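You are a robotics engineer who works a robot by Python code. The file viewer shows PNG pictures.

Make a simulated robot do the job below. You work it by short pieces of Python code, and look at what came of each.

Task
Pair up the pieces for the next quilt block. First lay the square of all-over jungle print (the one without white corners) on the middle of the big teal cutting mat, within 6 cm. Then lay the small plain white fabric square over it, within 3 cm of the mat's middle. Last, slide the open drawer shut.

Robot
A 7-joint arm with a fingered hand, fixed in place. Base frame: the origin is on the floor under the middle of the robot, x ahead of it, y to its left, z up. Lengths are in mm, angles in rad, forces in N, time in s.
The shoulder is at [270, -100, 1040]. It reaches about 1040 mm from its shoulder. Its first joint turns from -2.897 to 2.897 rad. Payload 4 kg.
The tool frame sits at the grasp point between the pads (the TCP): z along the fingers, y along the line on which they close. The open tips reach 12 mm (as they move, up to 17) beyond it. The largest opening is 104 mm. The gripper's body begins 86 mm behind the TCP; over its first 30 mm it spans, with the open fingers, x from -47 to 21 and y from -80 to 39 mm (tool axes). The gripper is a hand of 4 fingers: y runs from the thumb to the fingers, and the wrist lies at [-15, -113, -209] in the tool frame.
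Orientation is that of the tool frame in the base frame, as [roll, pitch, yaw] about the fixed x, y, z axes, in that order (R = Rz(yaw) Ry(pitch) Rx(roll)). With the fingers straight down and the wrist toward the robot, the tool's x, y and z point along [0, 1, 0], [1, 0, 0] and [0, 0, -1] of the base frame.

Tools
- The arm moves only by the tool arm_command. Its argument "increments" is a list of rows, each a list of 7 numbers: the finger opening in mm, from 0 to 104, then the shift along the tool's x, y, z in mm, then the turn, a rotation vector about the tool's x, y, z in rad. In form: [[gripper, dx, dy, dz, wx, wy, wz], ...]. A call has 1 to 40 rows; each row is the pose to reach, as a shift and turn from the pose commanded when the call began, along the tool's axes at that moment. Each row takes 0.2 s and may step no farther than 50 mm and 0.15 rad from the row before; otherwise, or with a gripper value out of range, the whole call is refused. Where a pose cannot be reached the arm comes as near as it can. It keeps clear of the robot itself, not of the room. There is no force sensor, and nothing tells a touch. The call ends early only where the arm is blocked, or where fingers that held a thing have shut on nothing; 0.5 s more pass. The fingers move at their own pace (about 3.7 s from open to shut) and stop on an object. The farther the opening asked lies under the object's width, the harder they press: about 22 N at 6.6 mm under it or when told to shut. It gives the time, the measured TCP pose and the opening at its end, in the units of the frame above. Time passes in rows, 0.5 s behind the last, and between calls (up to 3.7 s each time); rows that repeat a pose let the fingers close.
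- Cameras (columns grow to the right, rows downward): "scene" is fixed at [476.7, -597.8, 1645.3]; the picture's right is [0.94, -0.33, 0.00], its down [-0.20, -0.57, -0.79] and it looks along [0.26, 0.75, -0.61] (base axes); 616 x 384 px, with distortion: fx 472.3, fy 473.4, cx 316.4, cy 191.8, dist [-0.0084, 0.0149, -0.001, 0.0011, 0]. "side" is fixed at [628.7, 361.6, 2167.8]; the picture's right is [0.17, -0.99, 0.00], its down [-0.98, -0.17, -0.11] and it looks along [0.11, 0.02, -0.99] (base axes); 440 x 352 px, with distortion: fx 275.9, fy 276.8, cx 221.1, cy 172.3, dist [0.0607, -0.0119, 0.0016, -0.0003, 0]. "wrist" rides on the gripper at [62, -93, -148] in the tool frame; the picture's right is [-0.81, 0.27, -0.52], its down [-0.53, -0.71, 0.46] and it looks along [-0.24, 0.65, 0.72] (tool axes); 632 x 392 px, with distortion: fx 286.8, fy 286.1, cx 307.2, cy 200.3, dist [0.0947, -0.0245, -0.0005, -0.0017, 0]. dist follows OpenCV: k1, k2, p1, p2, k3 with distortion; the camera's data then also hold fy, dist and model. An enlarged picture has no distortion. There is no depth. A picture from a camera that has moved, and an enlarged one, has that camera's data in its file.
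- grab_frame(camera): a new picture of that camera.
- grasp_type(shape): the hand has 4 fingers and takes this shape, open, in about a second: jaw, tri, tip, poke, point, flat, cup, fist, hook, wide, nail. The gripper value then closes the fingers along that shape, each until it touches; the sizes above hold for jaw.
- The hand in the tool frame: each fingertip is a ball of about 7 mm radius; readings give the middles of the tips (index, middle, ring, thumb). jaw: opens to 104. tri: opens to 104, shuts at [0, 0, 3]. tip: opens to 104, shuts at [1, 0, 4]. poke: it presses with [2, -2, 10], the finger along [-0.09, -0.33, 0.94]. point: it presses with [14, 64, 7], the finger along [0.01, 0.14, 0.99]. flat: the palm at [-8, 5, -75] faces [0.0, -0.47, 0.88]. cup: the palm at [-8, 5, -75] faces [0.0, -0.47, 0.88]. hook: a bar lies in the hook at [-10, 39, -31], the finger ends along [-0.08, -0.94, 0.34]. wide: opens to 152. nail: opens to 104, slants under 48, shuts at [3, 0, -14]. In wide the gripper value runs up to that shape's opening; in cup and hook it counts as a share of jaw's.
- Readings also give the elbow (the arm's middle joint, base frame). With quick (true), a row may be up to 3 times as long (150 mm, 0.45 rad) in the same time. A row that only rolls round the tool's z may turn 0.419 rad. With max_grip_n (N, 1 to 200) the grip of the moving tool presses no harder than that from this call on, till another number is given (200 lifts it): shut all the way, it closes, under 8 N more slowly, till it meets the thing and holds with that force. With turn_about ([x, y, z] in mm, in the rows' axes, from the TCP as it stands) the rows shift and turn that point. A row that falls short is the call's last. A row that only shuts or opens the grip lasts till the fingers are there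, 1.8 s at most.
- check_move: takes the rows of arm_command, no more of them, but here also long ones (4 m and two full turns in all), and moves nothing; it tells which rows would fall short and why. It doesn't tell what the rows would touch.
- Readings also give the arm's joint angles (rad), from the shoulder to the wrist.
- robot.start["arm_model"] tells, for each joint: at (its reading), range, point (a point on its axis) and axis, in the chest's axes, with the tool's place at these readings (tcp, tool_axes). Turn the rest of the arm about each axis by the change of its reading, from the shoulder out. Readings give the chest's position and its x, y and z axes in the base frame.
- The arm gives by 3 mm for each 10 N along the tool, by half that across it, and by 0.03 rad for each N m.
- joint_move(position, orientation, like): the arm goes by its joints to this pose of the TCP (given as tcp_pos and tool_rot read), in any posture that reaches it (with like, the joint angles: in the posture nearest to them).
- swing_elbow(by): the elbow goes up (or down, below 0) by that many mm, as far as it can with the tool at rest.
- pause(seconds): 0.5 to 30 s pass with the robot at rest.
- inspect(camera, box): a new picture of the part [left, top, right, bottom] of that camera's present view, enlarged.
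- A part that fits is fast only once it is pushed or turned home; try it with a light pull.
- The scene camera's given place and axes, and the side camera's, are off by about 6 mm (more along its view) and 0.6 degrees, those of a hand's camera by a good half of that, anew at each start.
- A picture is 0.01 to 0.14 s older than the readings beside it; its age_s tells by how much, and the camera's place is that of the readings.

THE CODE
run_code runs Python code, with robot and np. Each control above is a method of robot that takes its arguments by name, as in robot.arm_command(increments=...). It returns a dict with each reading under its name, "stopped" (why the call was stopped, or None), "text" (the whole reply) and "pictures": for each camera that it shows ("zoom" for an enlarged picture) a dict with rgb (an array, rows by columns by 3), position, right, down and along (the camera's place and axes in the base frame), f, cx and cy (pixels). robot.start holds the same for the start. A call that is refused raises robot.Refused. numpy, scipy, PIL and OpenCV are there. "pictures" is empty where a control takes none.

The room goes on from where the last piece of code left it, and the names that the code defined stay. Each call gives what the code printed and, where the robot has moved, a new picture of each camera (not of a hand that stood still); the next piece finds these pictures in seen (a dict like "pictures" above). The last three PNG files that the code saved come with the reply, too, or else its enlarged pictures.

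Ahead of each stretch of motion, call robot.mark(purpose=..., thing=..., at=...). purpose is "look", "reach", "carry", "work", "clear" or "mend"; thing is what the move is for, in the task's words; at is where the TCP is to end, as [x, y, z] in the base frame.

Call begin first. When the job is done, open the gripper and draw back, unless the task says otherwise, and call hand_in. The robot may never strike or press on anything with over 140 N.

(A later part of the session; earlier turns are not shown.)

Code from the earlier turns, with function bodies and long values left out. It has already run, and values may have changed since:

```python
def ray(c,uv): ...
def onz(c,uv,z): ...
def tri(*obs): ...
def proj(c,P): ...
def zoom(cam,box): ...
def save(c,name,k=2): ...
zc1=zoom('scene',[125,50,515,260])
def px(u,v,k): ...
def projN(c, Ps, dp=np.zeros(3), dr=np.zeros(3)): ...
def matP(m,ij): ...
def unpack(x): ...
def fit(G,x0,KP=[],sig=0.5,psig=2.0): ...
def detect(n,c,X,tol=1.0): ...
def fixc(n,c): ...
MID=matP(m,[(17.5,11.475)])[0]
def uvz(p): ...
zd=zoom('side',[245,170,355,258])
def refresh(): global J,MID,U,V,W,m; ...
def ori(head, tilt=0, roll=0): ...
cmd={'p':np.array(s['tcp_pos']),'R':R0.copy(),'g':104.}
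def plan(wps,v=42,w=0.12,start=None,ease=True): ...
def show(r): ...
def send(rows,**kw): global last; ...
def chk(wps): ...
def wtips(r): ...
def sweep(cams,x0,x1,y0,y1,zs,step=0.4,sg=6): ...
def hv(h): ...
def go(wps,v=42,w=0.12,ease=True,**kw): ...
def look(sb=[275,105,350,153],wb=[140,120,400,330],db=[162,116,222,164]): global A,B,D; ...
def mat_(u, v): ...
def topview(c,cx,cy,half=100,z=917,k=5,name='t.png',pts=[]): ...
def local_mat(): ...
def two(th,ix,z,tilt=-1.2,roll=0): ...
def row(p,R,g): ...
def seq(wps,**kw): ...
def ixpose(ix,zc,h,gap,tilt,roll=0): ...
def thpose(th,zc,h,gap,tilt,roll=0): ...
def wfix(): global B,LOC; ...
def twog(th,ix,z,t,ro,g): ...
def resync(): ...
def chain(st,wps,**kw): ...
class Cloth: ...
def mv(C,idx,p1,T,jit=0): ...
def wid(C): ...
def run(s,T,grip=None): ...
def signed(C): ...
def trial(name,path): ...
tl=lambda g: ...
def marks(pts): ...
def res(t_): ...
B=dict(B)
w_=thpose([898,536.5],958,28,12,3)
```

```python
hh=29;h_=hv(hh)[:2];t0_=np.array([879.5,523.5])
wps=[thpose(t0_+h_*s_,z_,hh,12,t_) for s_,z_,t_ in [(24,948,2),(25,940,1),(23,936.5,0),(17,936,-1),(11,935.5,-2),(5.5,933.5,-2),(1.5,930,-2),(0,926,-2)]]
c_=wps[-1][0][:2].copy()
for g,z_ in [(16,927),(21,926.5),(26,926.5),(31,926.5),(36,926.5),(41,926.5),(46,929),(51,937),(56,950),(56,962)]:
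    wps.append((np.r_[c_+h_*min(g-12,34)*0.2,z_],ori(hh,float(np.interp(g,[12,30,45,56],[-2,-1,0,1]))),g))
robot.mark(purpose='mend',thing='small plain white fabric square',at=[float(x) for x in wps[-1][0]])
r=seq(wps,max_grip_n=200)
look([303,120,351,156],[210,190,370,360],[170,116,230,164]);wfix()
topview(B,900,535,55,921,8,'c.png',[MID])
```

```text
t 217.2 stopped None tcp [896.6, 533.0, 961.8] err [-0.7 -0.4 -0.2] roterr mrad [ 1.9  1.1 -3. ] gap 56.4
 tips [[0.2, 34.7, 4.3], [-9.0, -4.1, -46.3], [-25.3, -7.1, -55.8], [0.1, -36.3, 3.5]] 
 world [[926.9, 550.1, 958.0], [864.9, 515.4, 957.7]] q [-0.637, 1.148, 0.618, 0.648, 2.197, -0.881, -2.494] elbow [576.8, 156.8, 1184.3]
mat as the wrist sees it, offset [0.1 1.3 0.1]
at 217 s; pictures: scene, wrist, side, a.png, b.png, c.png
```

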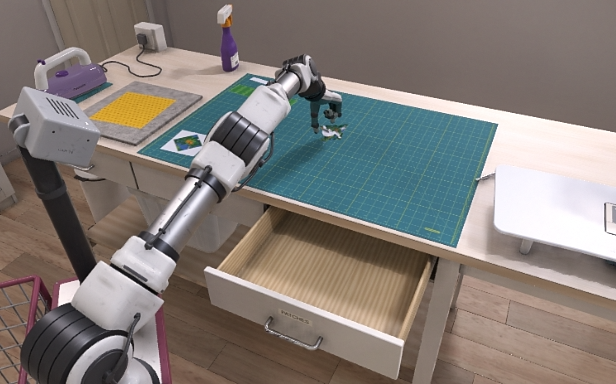

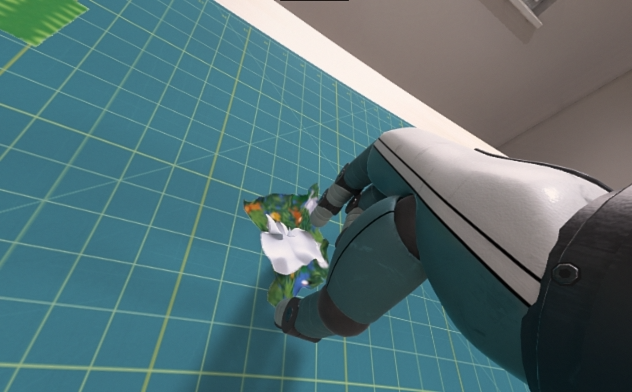

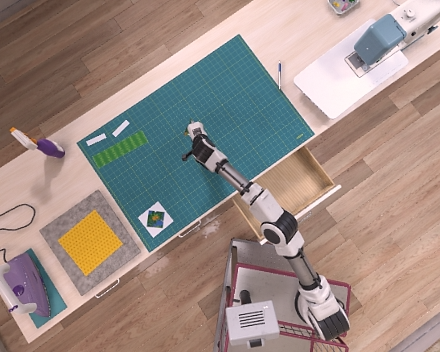

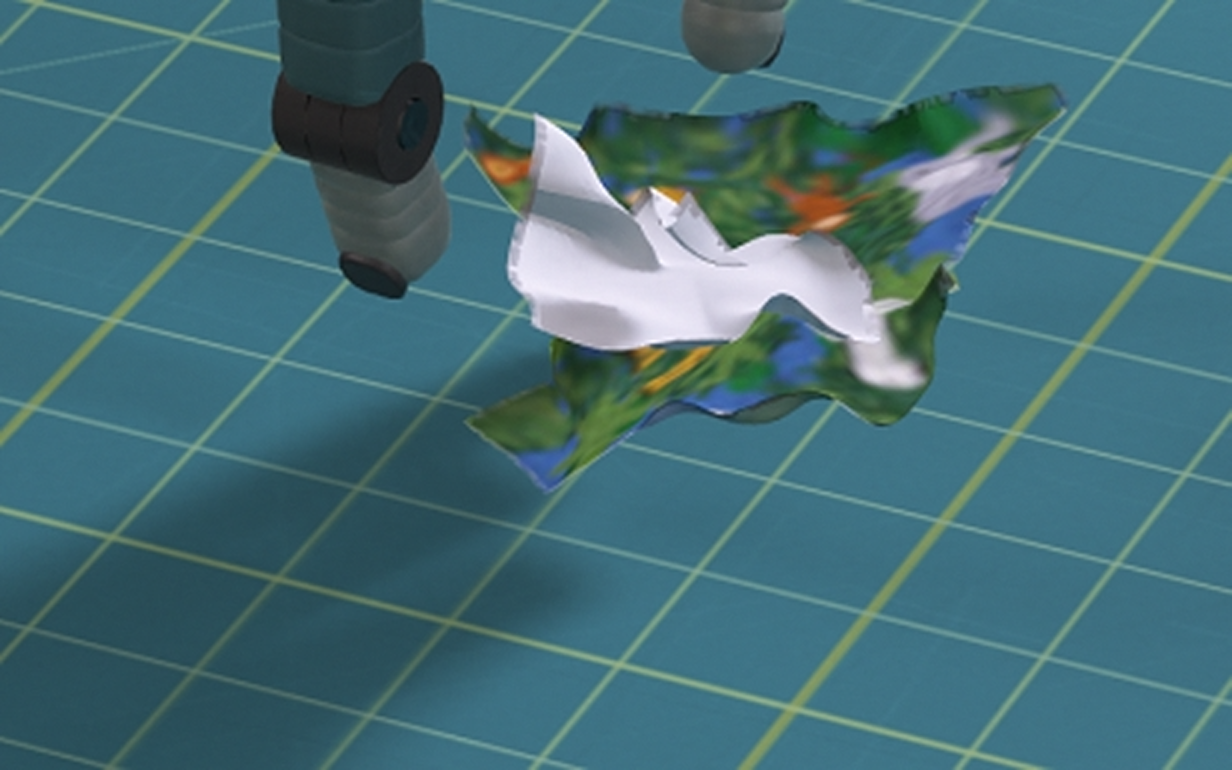

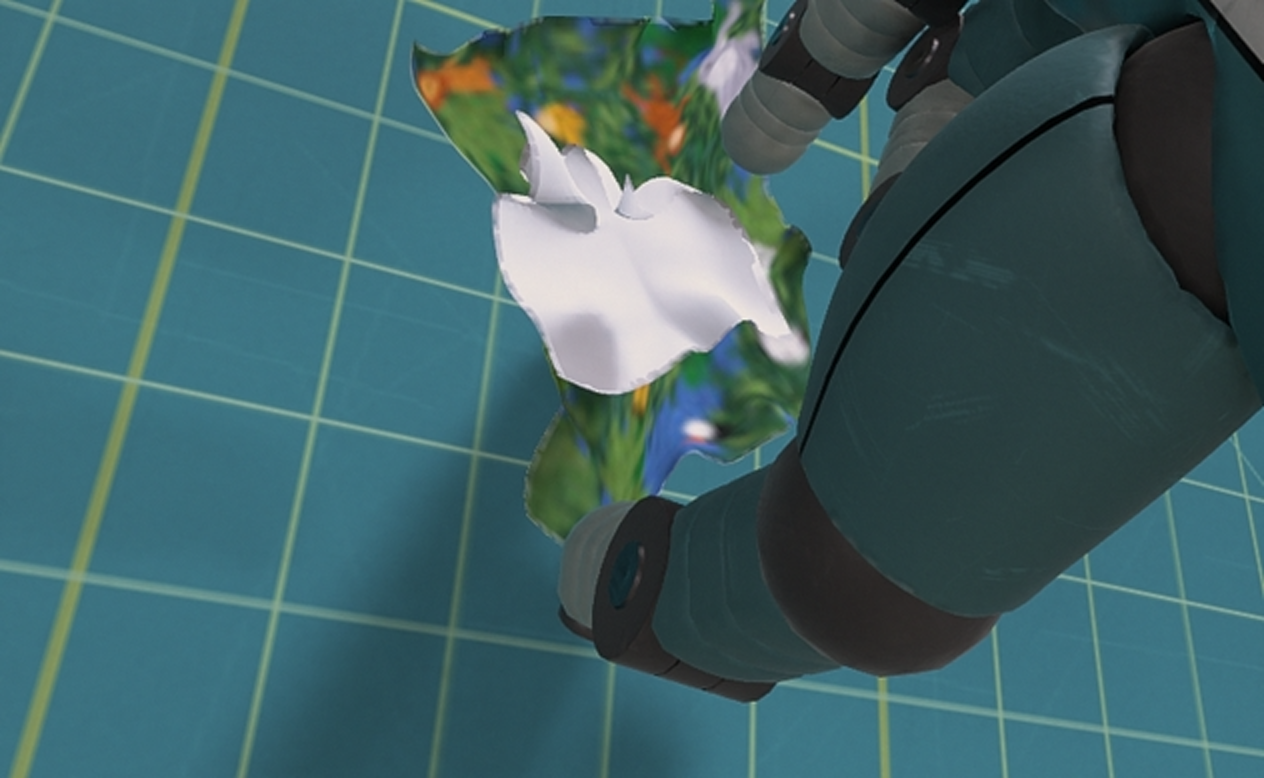

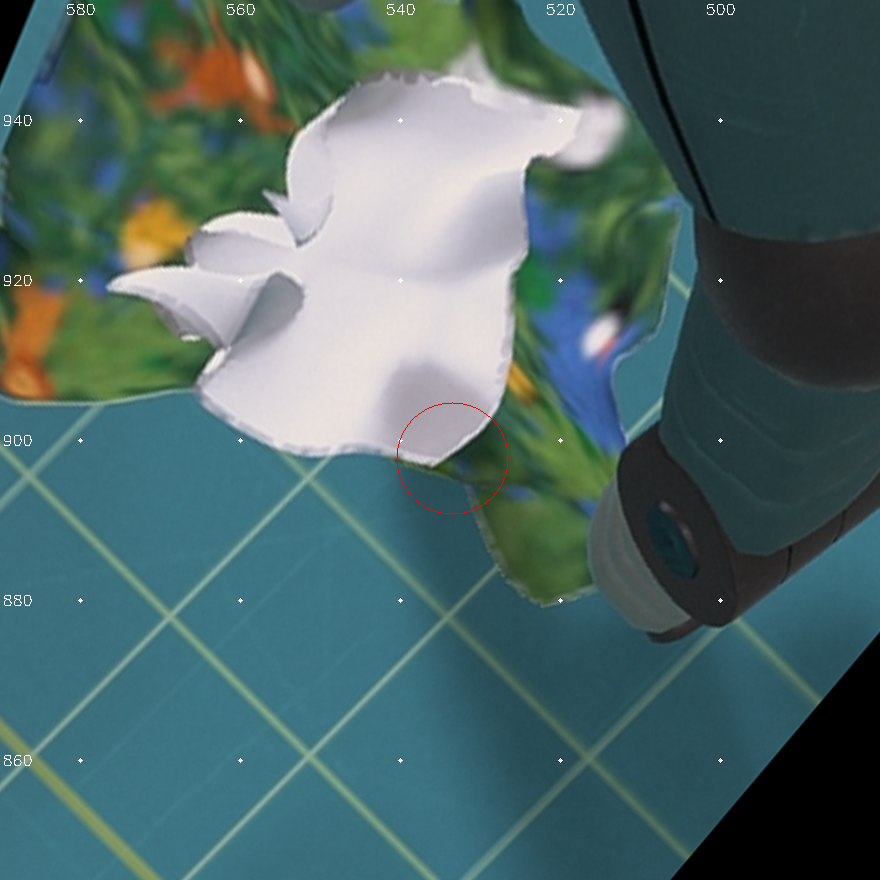

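```python
hh=30;h_=hv(hh)[:2];c_=np.array([914.5,546.5])
pre=[(np.r_[c_,950],ori(hh,2),13)]
wps=[(np.r_[c_,z_],ori(hh,t_),13) for z_,t_ in [(943,1.3),(936,0.7),(931,0.4),(927.5,0.3)]]
for g,z_,s_ in [(17,926,3),(21.5,926,8),(26,926,14),(30.5,926,20),(35,926,25),(39.5,928.5,27),(44,937,28),(49,950,29),(49,962,32)]:
    wps.append((np.r_[c_-h_*s_,z_],ori(hh,0.3),g))
print(robot.check_move(increments=[row(*w_) for w_ in pre+wps])['text'])
robot.mark(purpose='mend',thing='small plain white fabric square',at=[914.5,546.5,950])
r=go(pre,v=10,ease=False)
look([303,120,351,156],[210,190,370,360],[170,116,230,164]);wfix()
marks([np.r_[t_[:2],920] for t_ in wtips(r)[[3,0]]])
```

```text
every row is in reach
fingertips at the last pose, as now bent (base frame): [[917.0, 548.0, 958.0], [887.0, 520.0, 1008.0], [893.0, 505.0, 1018.0], [855.0, 512.0, 959.0]]
t 219.2 stopped None tcp [913.7, 545.2, 949.8] err [-0.8 -1.3 -0.2] roterr mrad [-3.7  0.  -0.6] gap 14.5
 tips [[0.7, 9.2, 2.1], [-8.5, -4.0, -48.8], [-24.2, -7.4, -58.0], [0.2, -11.8, 2.0]] 
 world [[921.4, 550.4, 948.1], [903.5, 539.5, 947.3]] q [-0.684, 1.257, 0.644, 0.44, 2.203, -0.915, -2.606] elbow [574.5, 180.9, 1141.1]
mat as the wrist sees it, offset [0.1 2.6 0.4]
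at 219 s; pictures: scene, wrist, side, c.png, a.png, b.png
```

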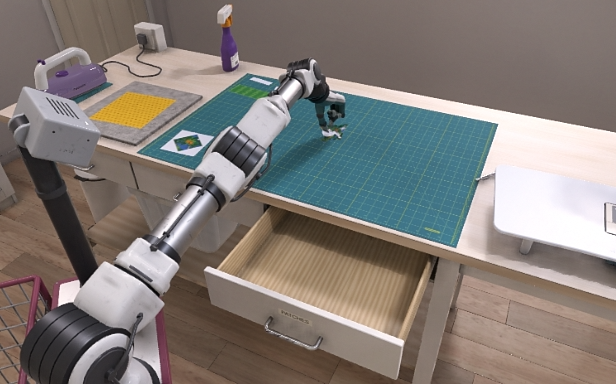

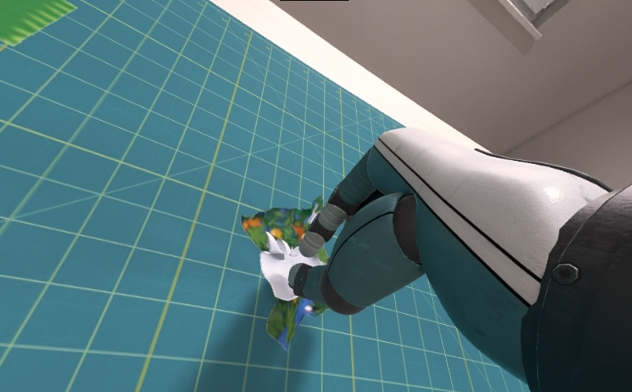

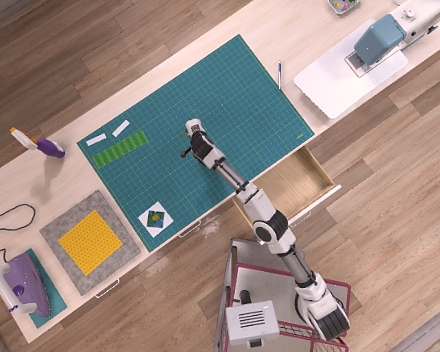

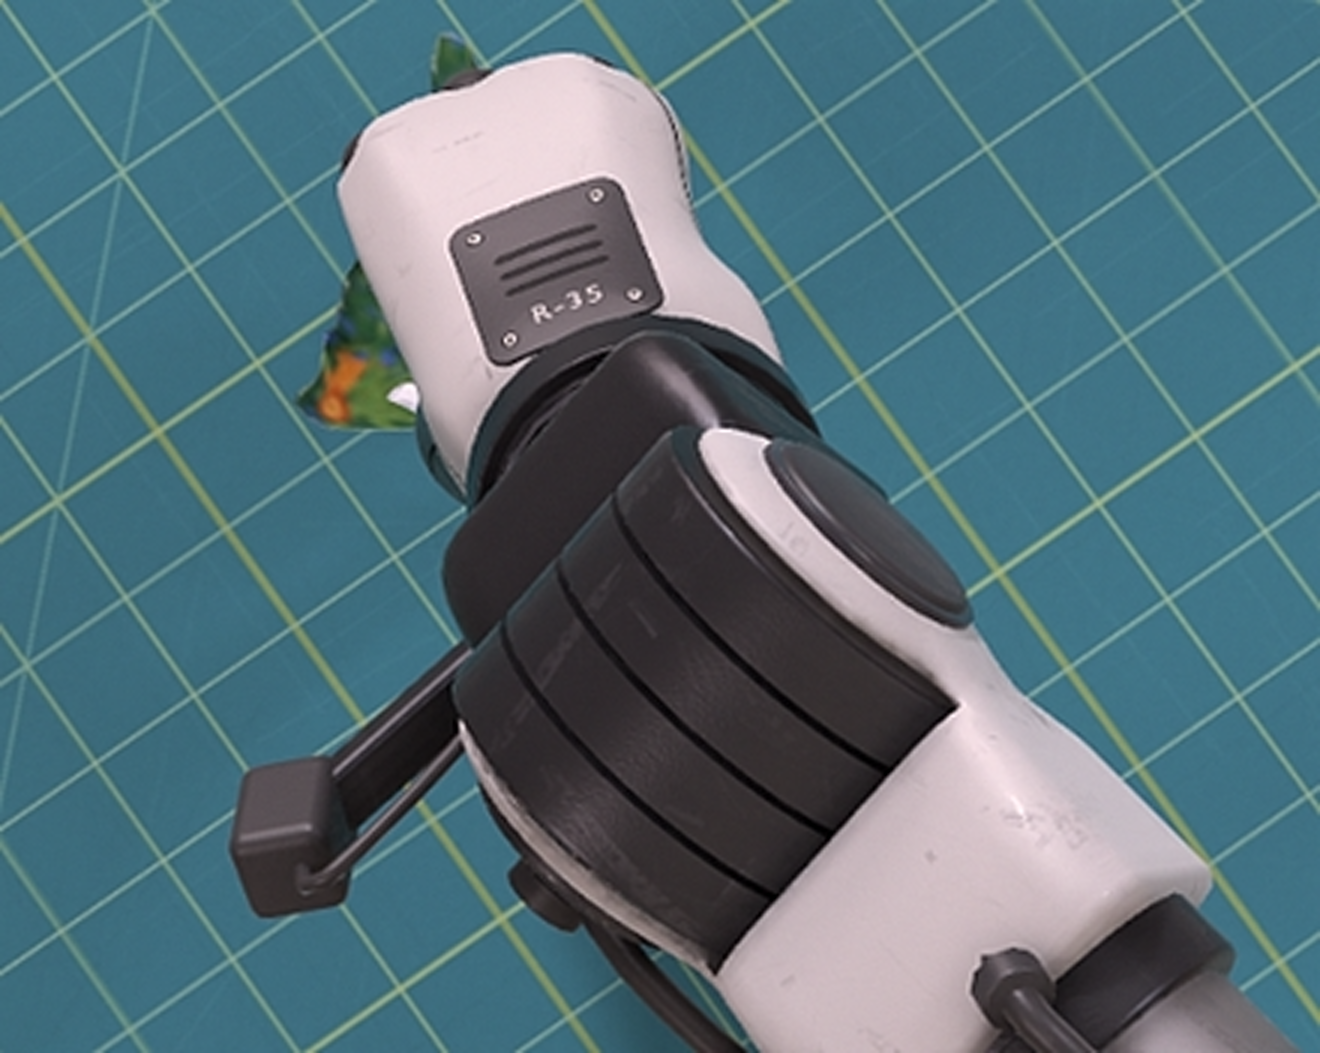

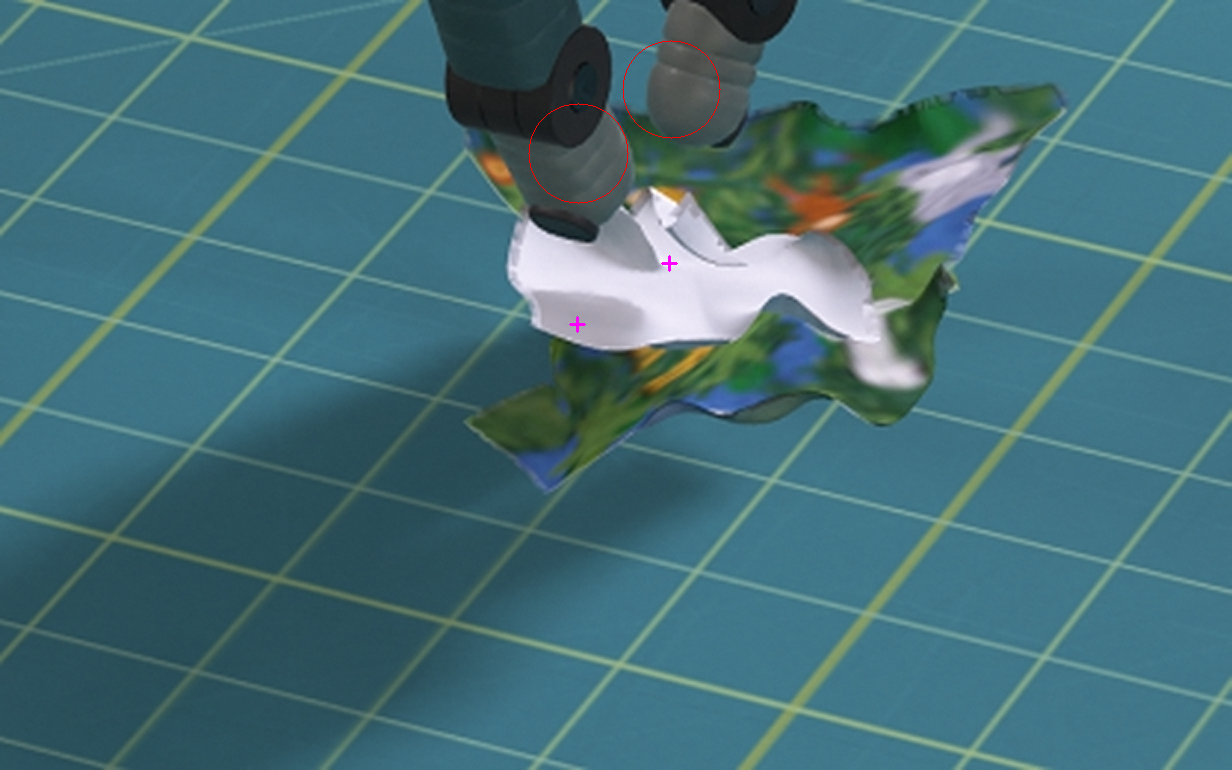

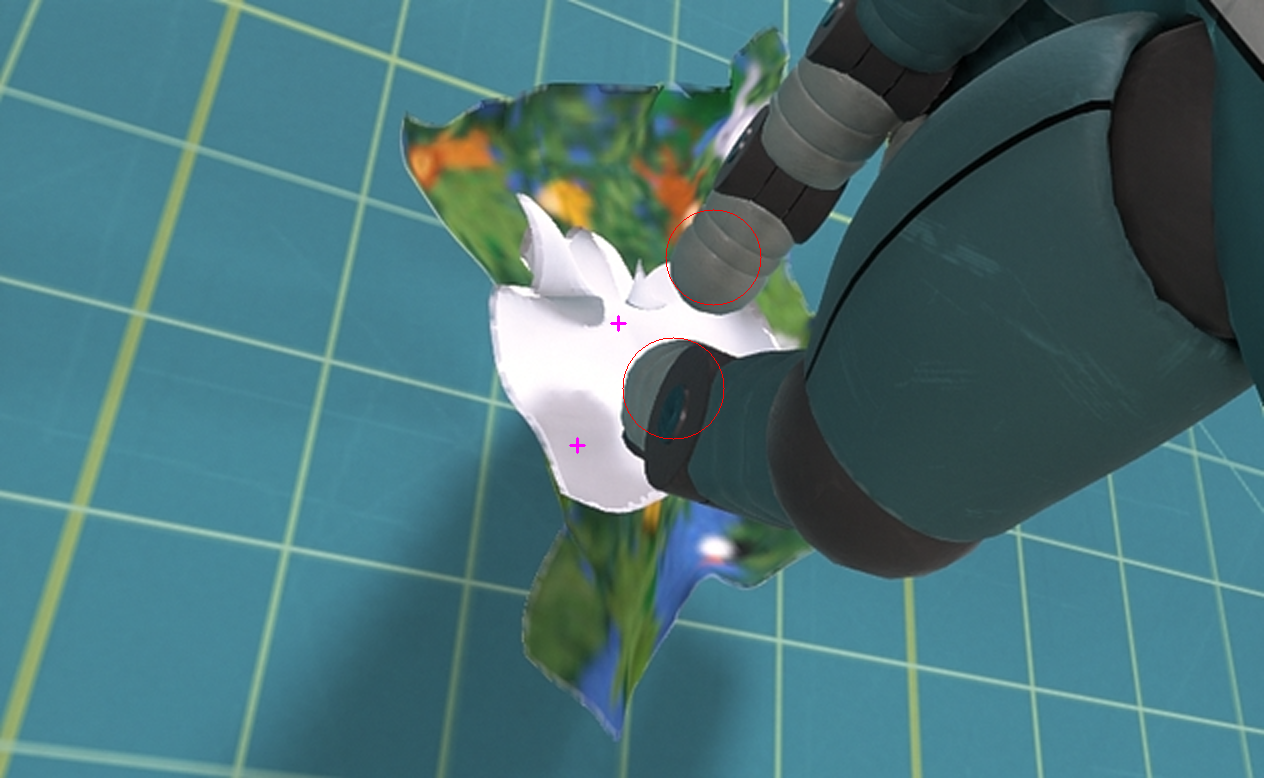

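```python
c_=np.array([918,549.5])
wps=[(np.r_[c_,z_],ori(hh,t_),13) for z_,t_ in [(943,1.8),(936,1),(931,0.5),(927.5,0.3)]]
for g,z_,s_ in [(17,926,3),(21.5,926,8),(26,926,14),(30.5,926,20),(35,926,25),(39.5,928.5,27.5),(44,937,28.5),(49,950,30),(49,962,34)]:
    wps.append((np.r_[c_-h_*s_,z_],ori(hh,0.3),g))
robot.mark(purpose='mend',thing='small plain white fabric square',at=[float(x) for x in wps[-1][0]])
r=seq(wps)
look([303,120,351,156],[210,190,370,360],[170,116,230,164]);wfix()
topview(B,900,535,55,921,8,'c.png',[MID])
```

```text
Traceback (most recent call last):
  File "code116", line 6, in <module>
    r=seq(wps)
  File "code32", line 4, in seq
    rows=[row(*w) for w in wps];t=robot.check_move(increments=rows)['text'];assert t.startswith('every'),t
                                                                                   ~~~~~~~~~~~~^^^^^^^^^
AssertionError: would fall short: row 3, 4 (row 3: the arm is stretched; short by 5.0 mm and 0.017 rad; another posture of the arm reaches the last pose)
fingertips at the last pose, as now bent (base frame): [[895.0, 537.0, 960.0], [889.0, 522.0, 1011.0], [895.0, 507.0, 1019.0], [878.0, 526.0, 960.0]]
at 219 s; pictures: scene, wrist, side
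```

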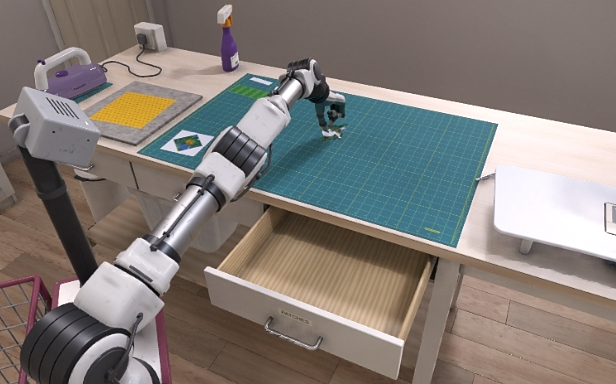

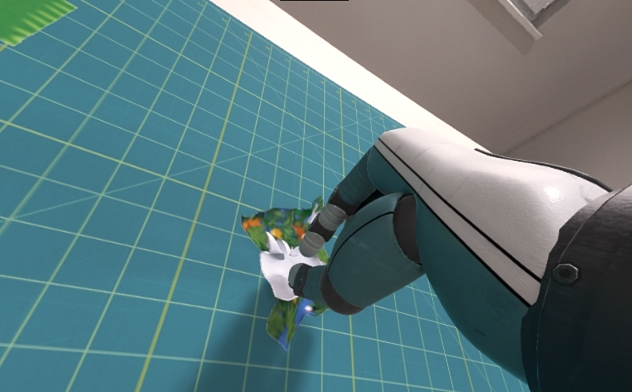

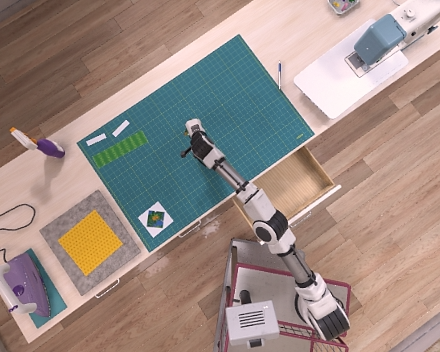

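```python
c_=np.array([917.5,549.2])
wps=[(np.r_[c_,z_],ori(hh,t_),13) for z_,t_ in [(943,2.2),(936,2.2),(931,2.0),(927.5,1.8)]]
for g,z_,s_,t_ in [(17,926,3,1.2),(21.5,926,8,0.5),(26,926,14,0.2),(30.5,926,20,0.2),(35,926,25,0.2),(39.5,928.5,27.5,0.2),(44,937,28.5,0.3),(49,950,30,0.3),(49,962,34,0.3)]:
    wps.append((np.r_[c_-h_*s_,z_],ori(hh,t_),g))
robot.mark(purpose='mend',thing='small plain white fabric square',at=[float(x) for x in wps[-1][0]])
r=seq(wps)
look([303,120,351,156],[210,190,370,360],[170,116,230,164]);wfix()
topview(B,900,535,55,921,8,'c.png',[MID])
```

```text
t 222.2 stopped None tcp [888.8, 531.7, 962.3] err [ 0.7 -0.5  0.3] roterr mrad [ 0.6  2.  -0.6] gap 49.9
 tips [[-0.1, 30.7, 4.2], [-8.9, -3.2, -46.5], [-25.1, -6.8, -54.7], [0.0, -32.9, 3.6]] 
 world [[915.4, 547.0, 958.2], [860.3, 515.2, 958.5]] q [-0.62, 1.131, 0.648, 0.696, 2.175, -0.878, -2.484] elbow [577.7, 151.5, 1190.6]
mat as the wrist sees it, offset [ 0.3  1.6 -0.2]
at 222 s; pictures: scene, wrist, side, a.png, b.png, c.png
```

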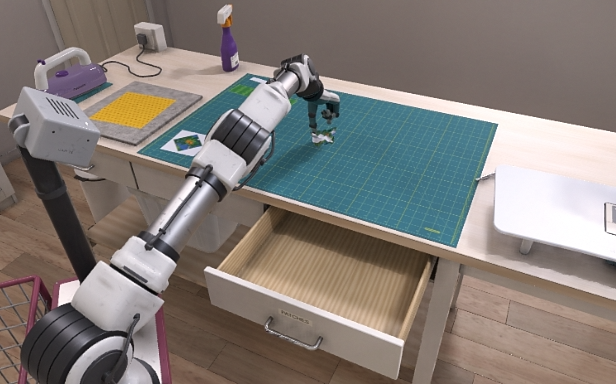

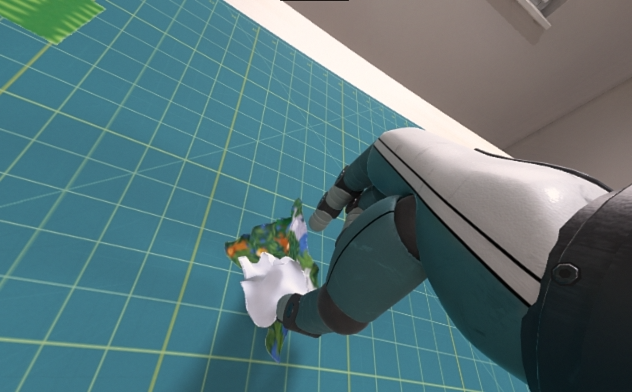

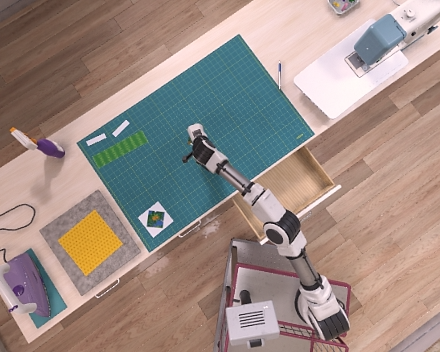

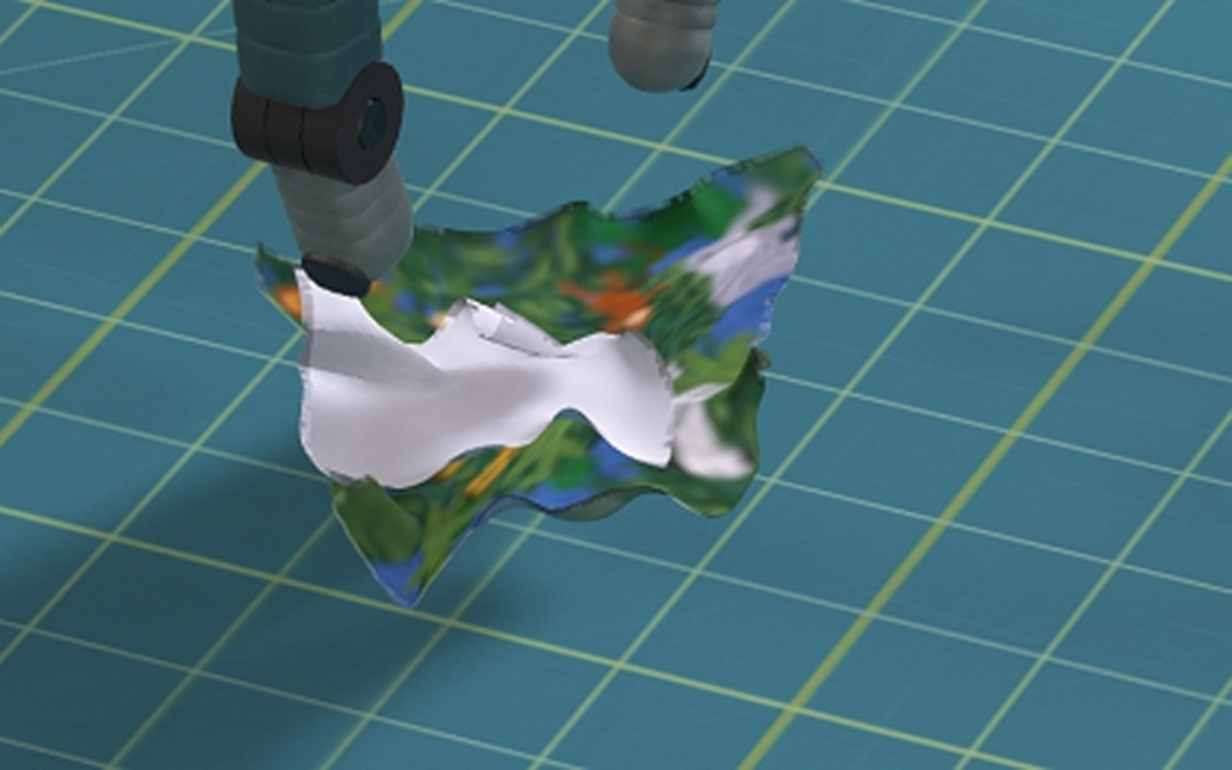

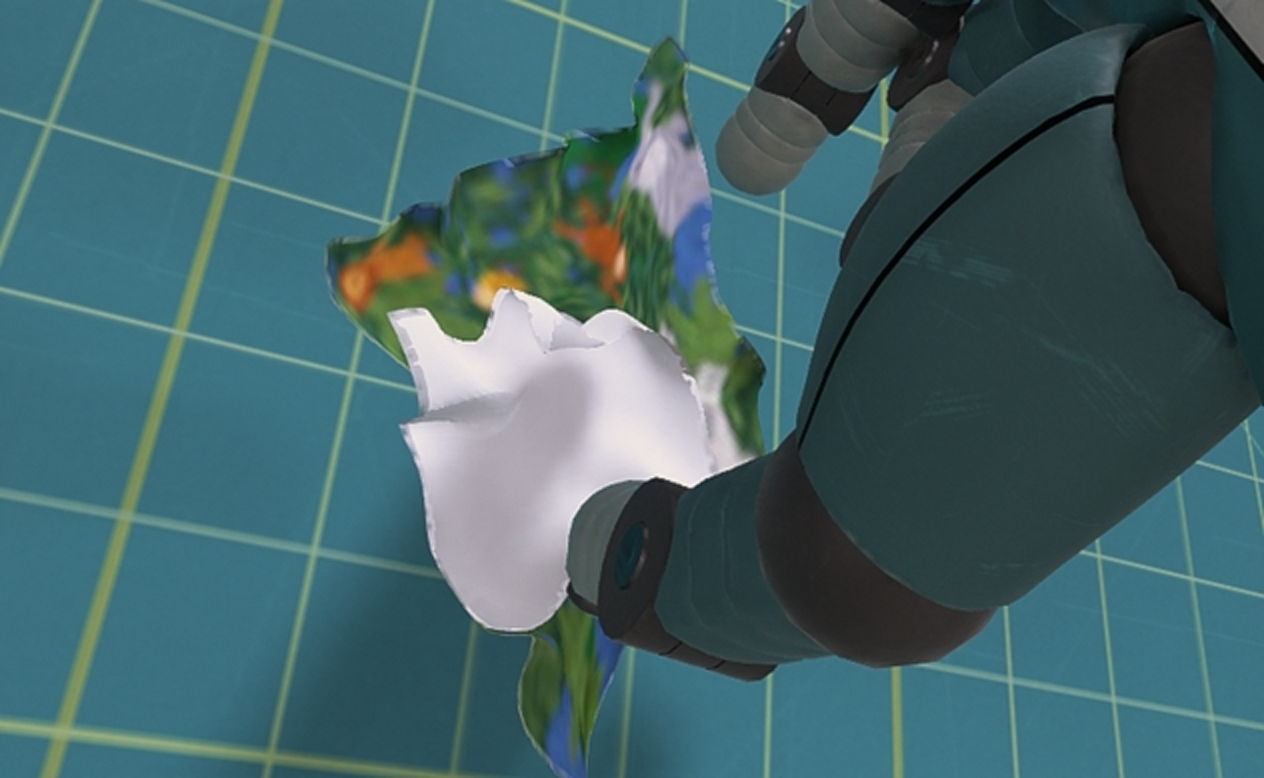

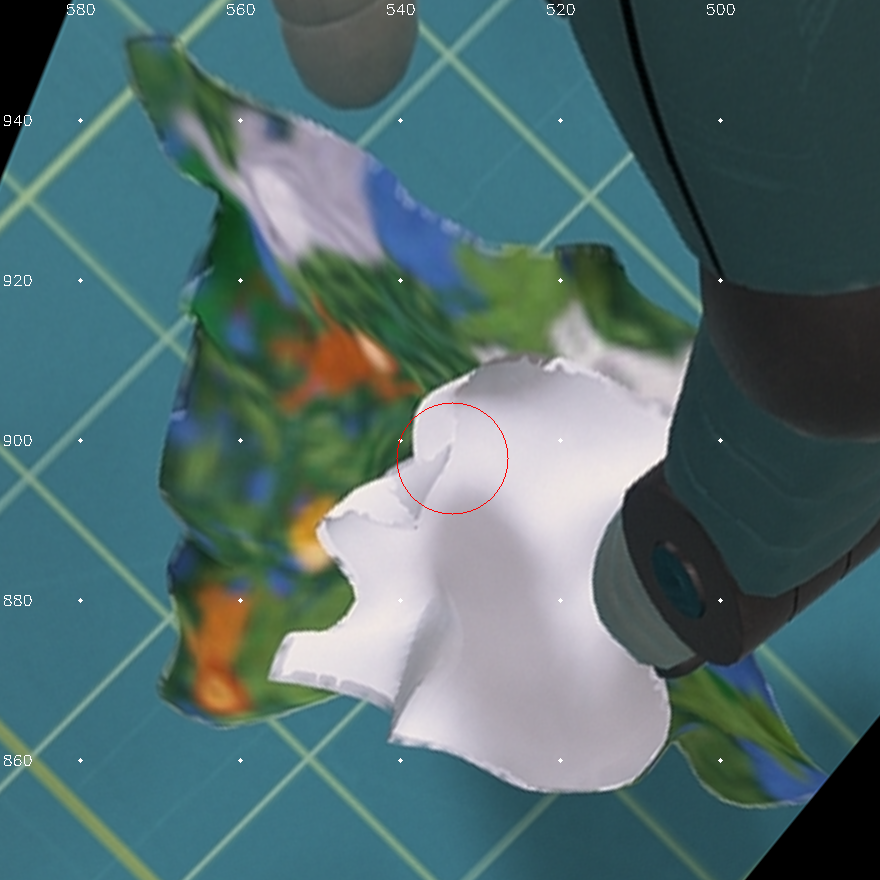

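```python
s1=zoom('scene',[190,230,430,380]);S1=fixc('scene',s1);save(s1,'a.png',2)
save(zd,'b.png',3);ZD=fixc('side',zd)
d3=zoom('side',[160,195,240,259]);D3=fixc('side',d3);save(d3,'c.png',3)
```

```text
at 222 s; pictures: a.png, b.png, c.png
```

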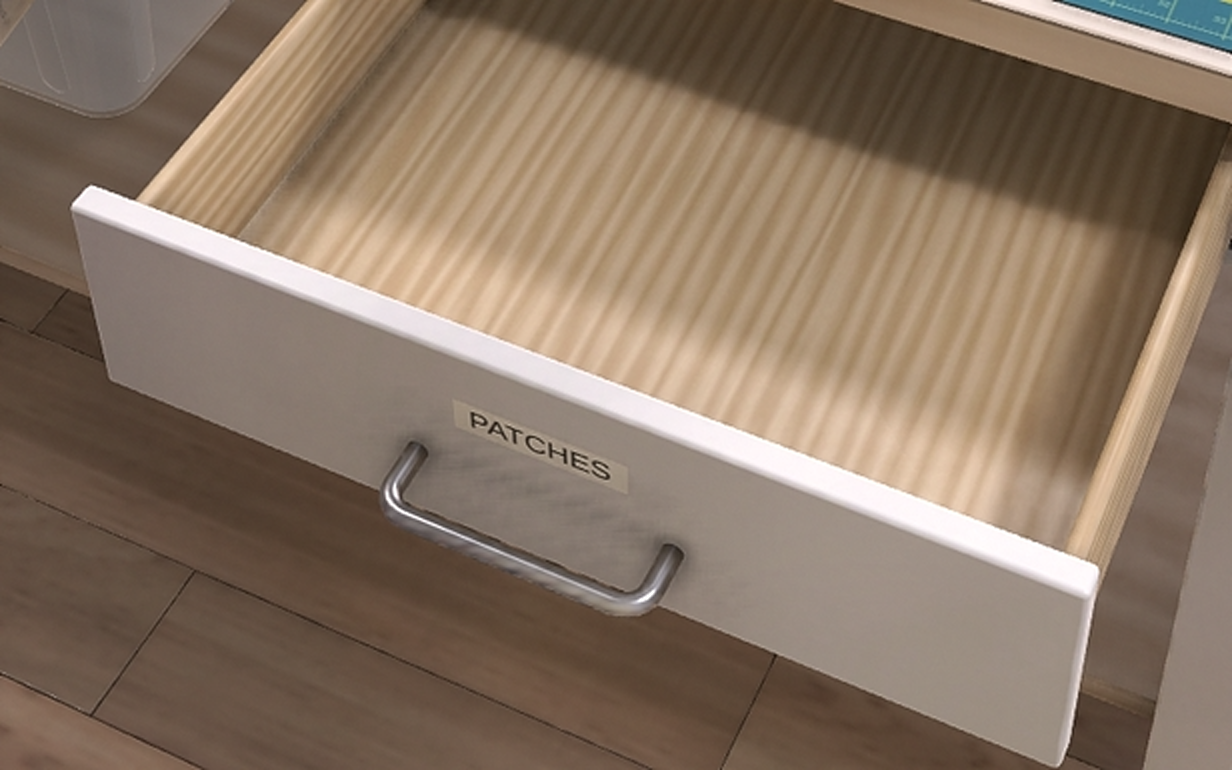

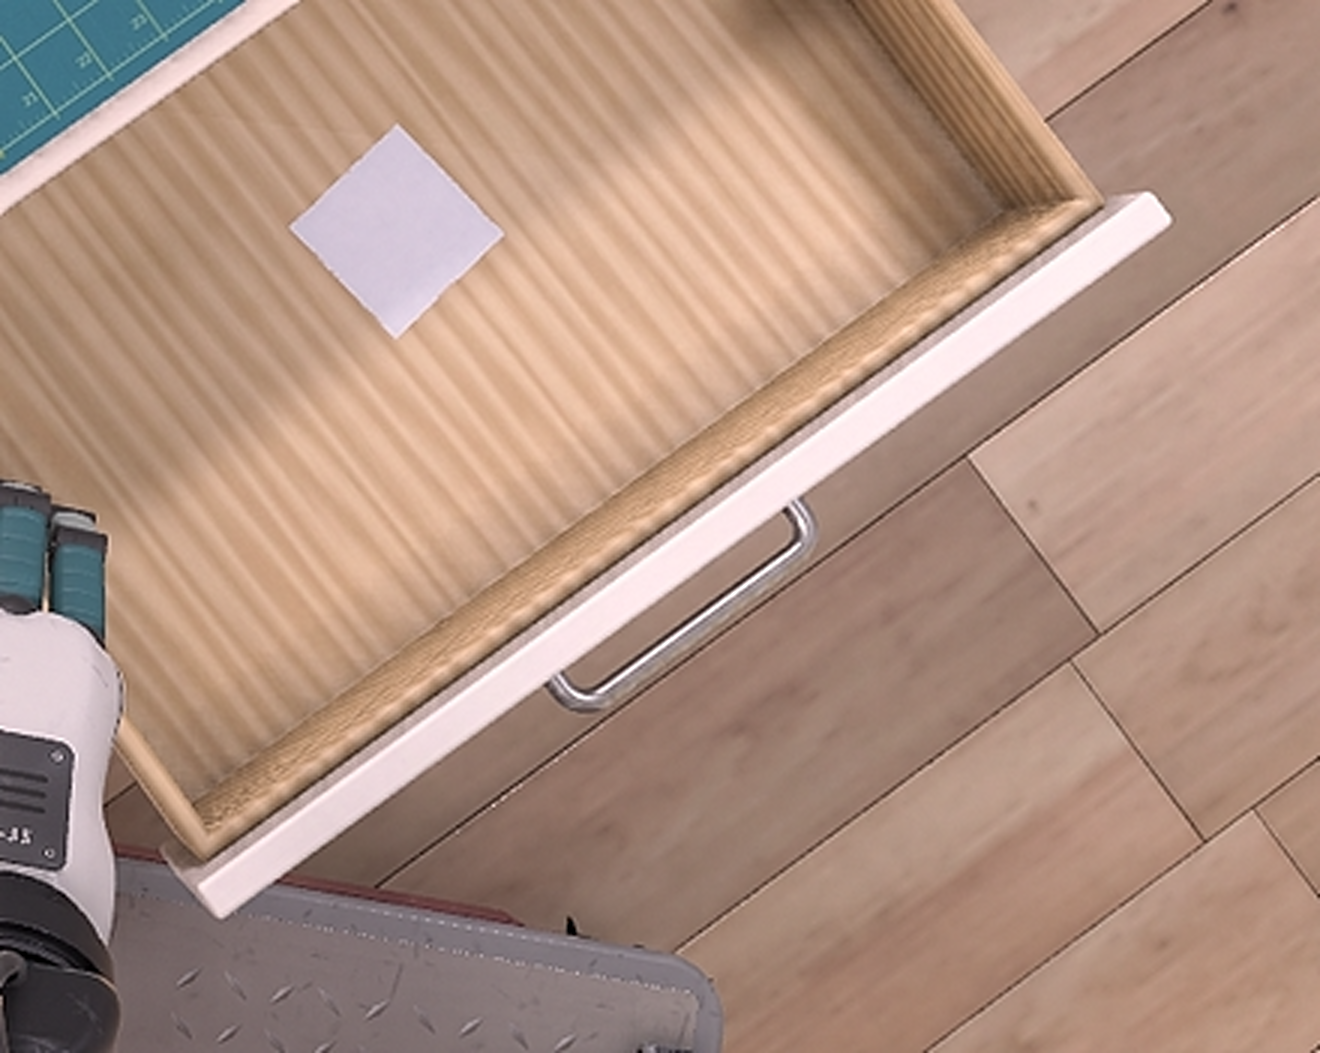

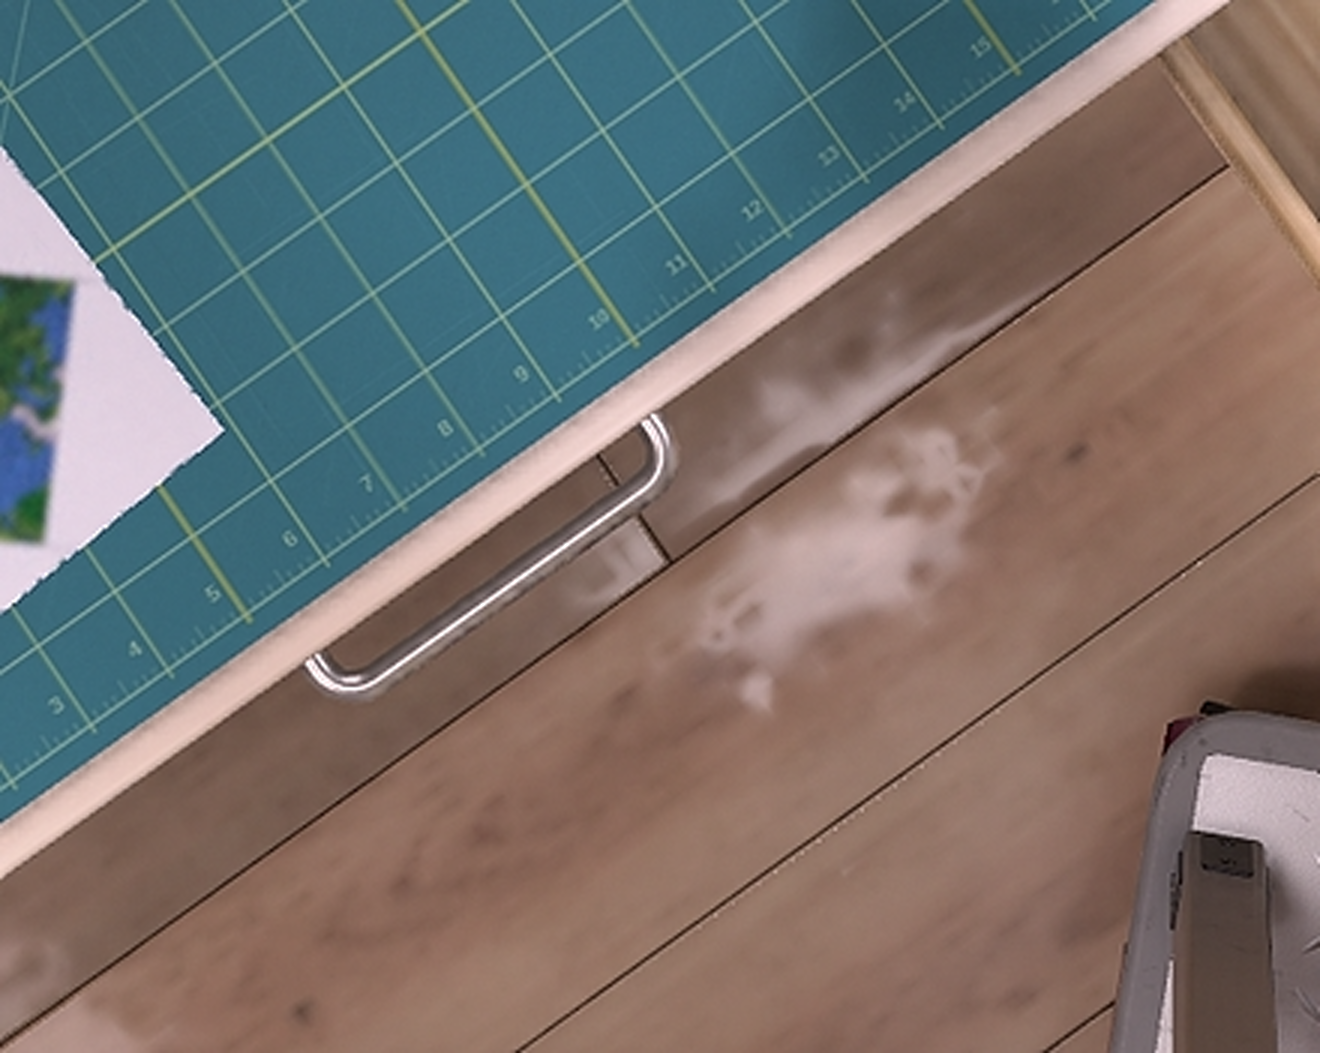

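```python
def onv(c,uv,v):
    p0=onz(c,uv,900);p1=onz(c,uv,800);f_=(v-uvz(p0)[1])/(uvz(p1)[1]-uvz(p0)[1]);return p0+(p1-p0)*f_
for nm,q_ in [('TL',(72,207)),('TR',(1088,598))]: print(nm,uvz(onz(S1,px(*q_,2),877)))
vf=np.mean([uvz(onz(S1,px(*q_,2),877))[1] for q_ in [(72,207),(1088,598)]])
for nm,q_ in [('footL',(416,452)),('footR',(673,556)),('BL',(110,378)),('label',(540,447))]: print(nm,uvz(onv(S1,px(*q_,2),vf)))
zh_=onv(S1,px(416,452,2),vf)[2]
print('bar scene',uvz(onz(S1,px(515,561,2),zh_)))
print('start: bar',uvz(onz(ZD,px(700,627,3),zh_)),'front',uvz(onz(ZD,px(1172,220,3),877)),uvz(onz(ZD,px(220,918,3),877)))
print('tools bar',uvz(onz(D3,px(510,590,3),zh_)),'table edge',uvz(onz(D3,px(900,235,3),912)))
s2=zoom('scene',[130,160,290,260]);S2=fixc('scene',s2);save(s2,'a.png',2)
s3=zoom('scene',[370,215,490,290]);S3=fixc('scene',s3);save(s3,'b.png',2)
save(zc1,'c.png',2)
```

```text
TL [ 409.3 -271.9  877. ]
TR [ 865.4 -272.4  877. ]
footL [ 574.8 -272.2  800.1]
footR [ 696.5 -272.2  799.6]
BL [ 409.4 -272.2  762.2]
label [ 636.2 -272.2  837.8]
bar scene [ 638.8 -302.2  800.1]
start: bar [ 639.6 -318.1  800.1] front [ 867.2 -282.7  877. ] [ 411.  -283.3  877. ]
tools bar [172.7 -37.9 800.1] table edge [330.1 -19.4 912. ]
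at 222 s; pictures: a.png, b.png, c.png
```

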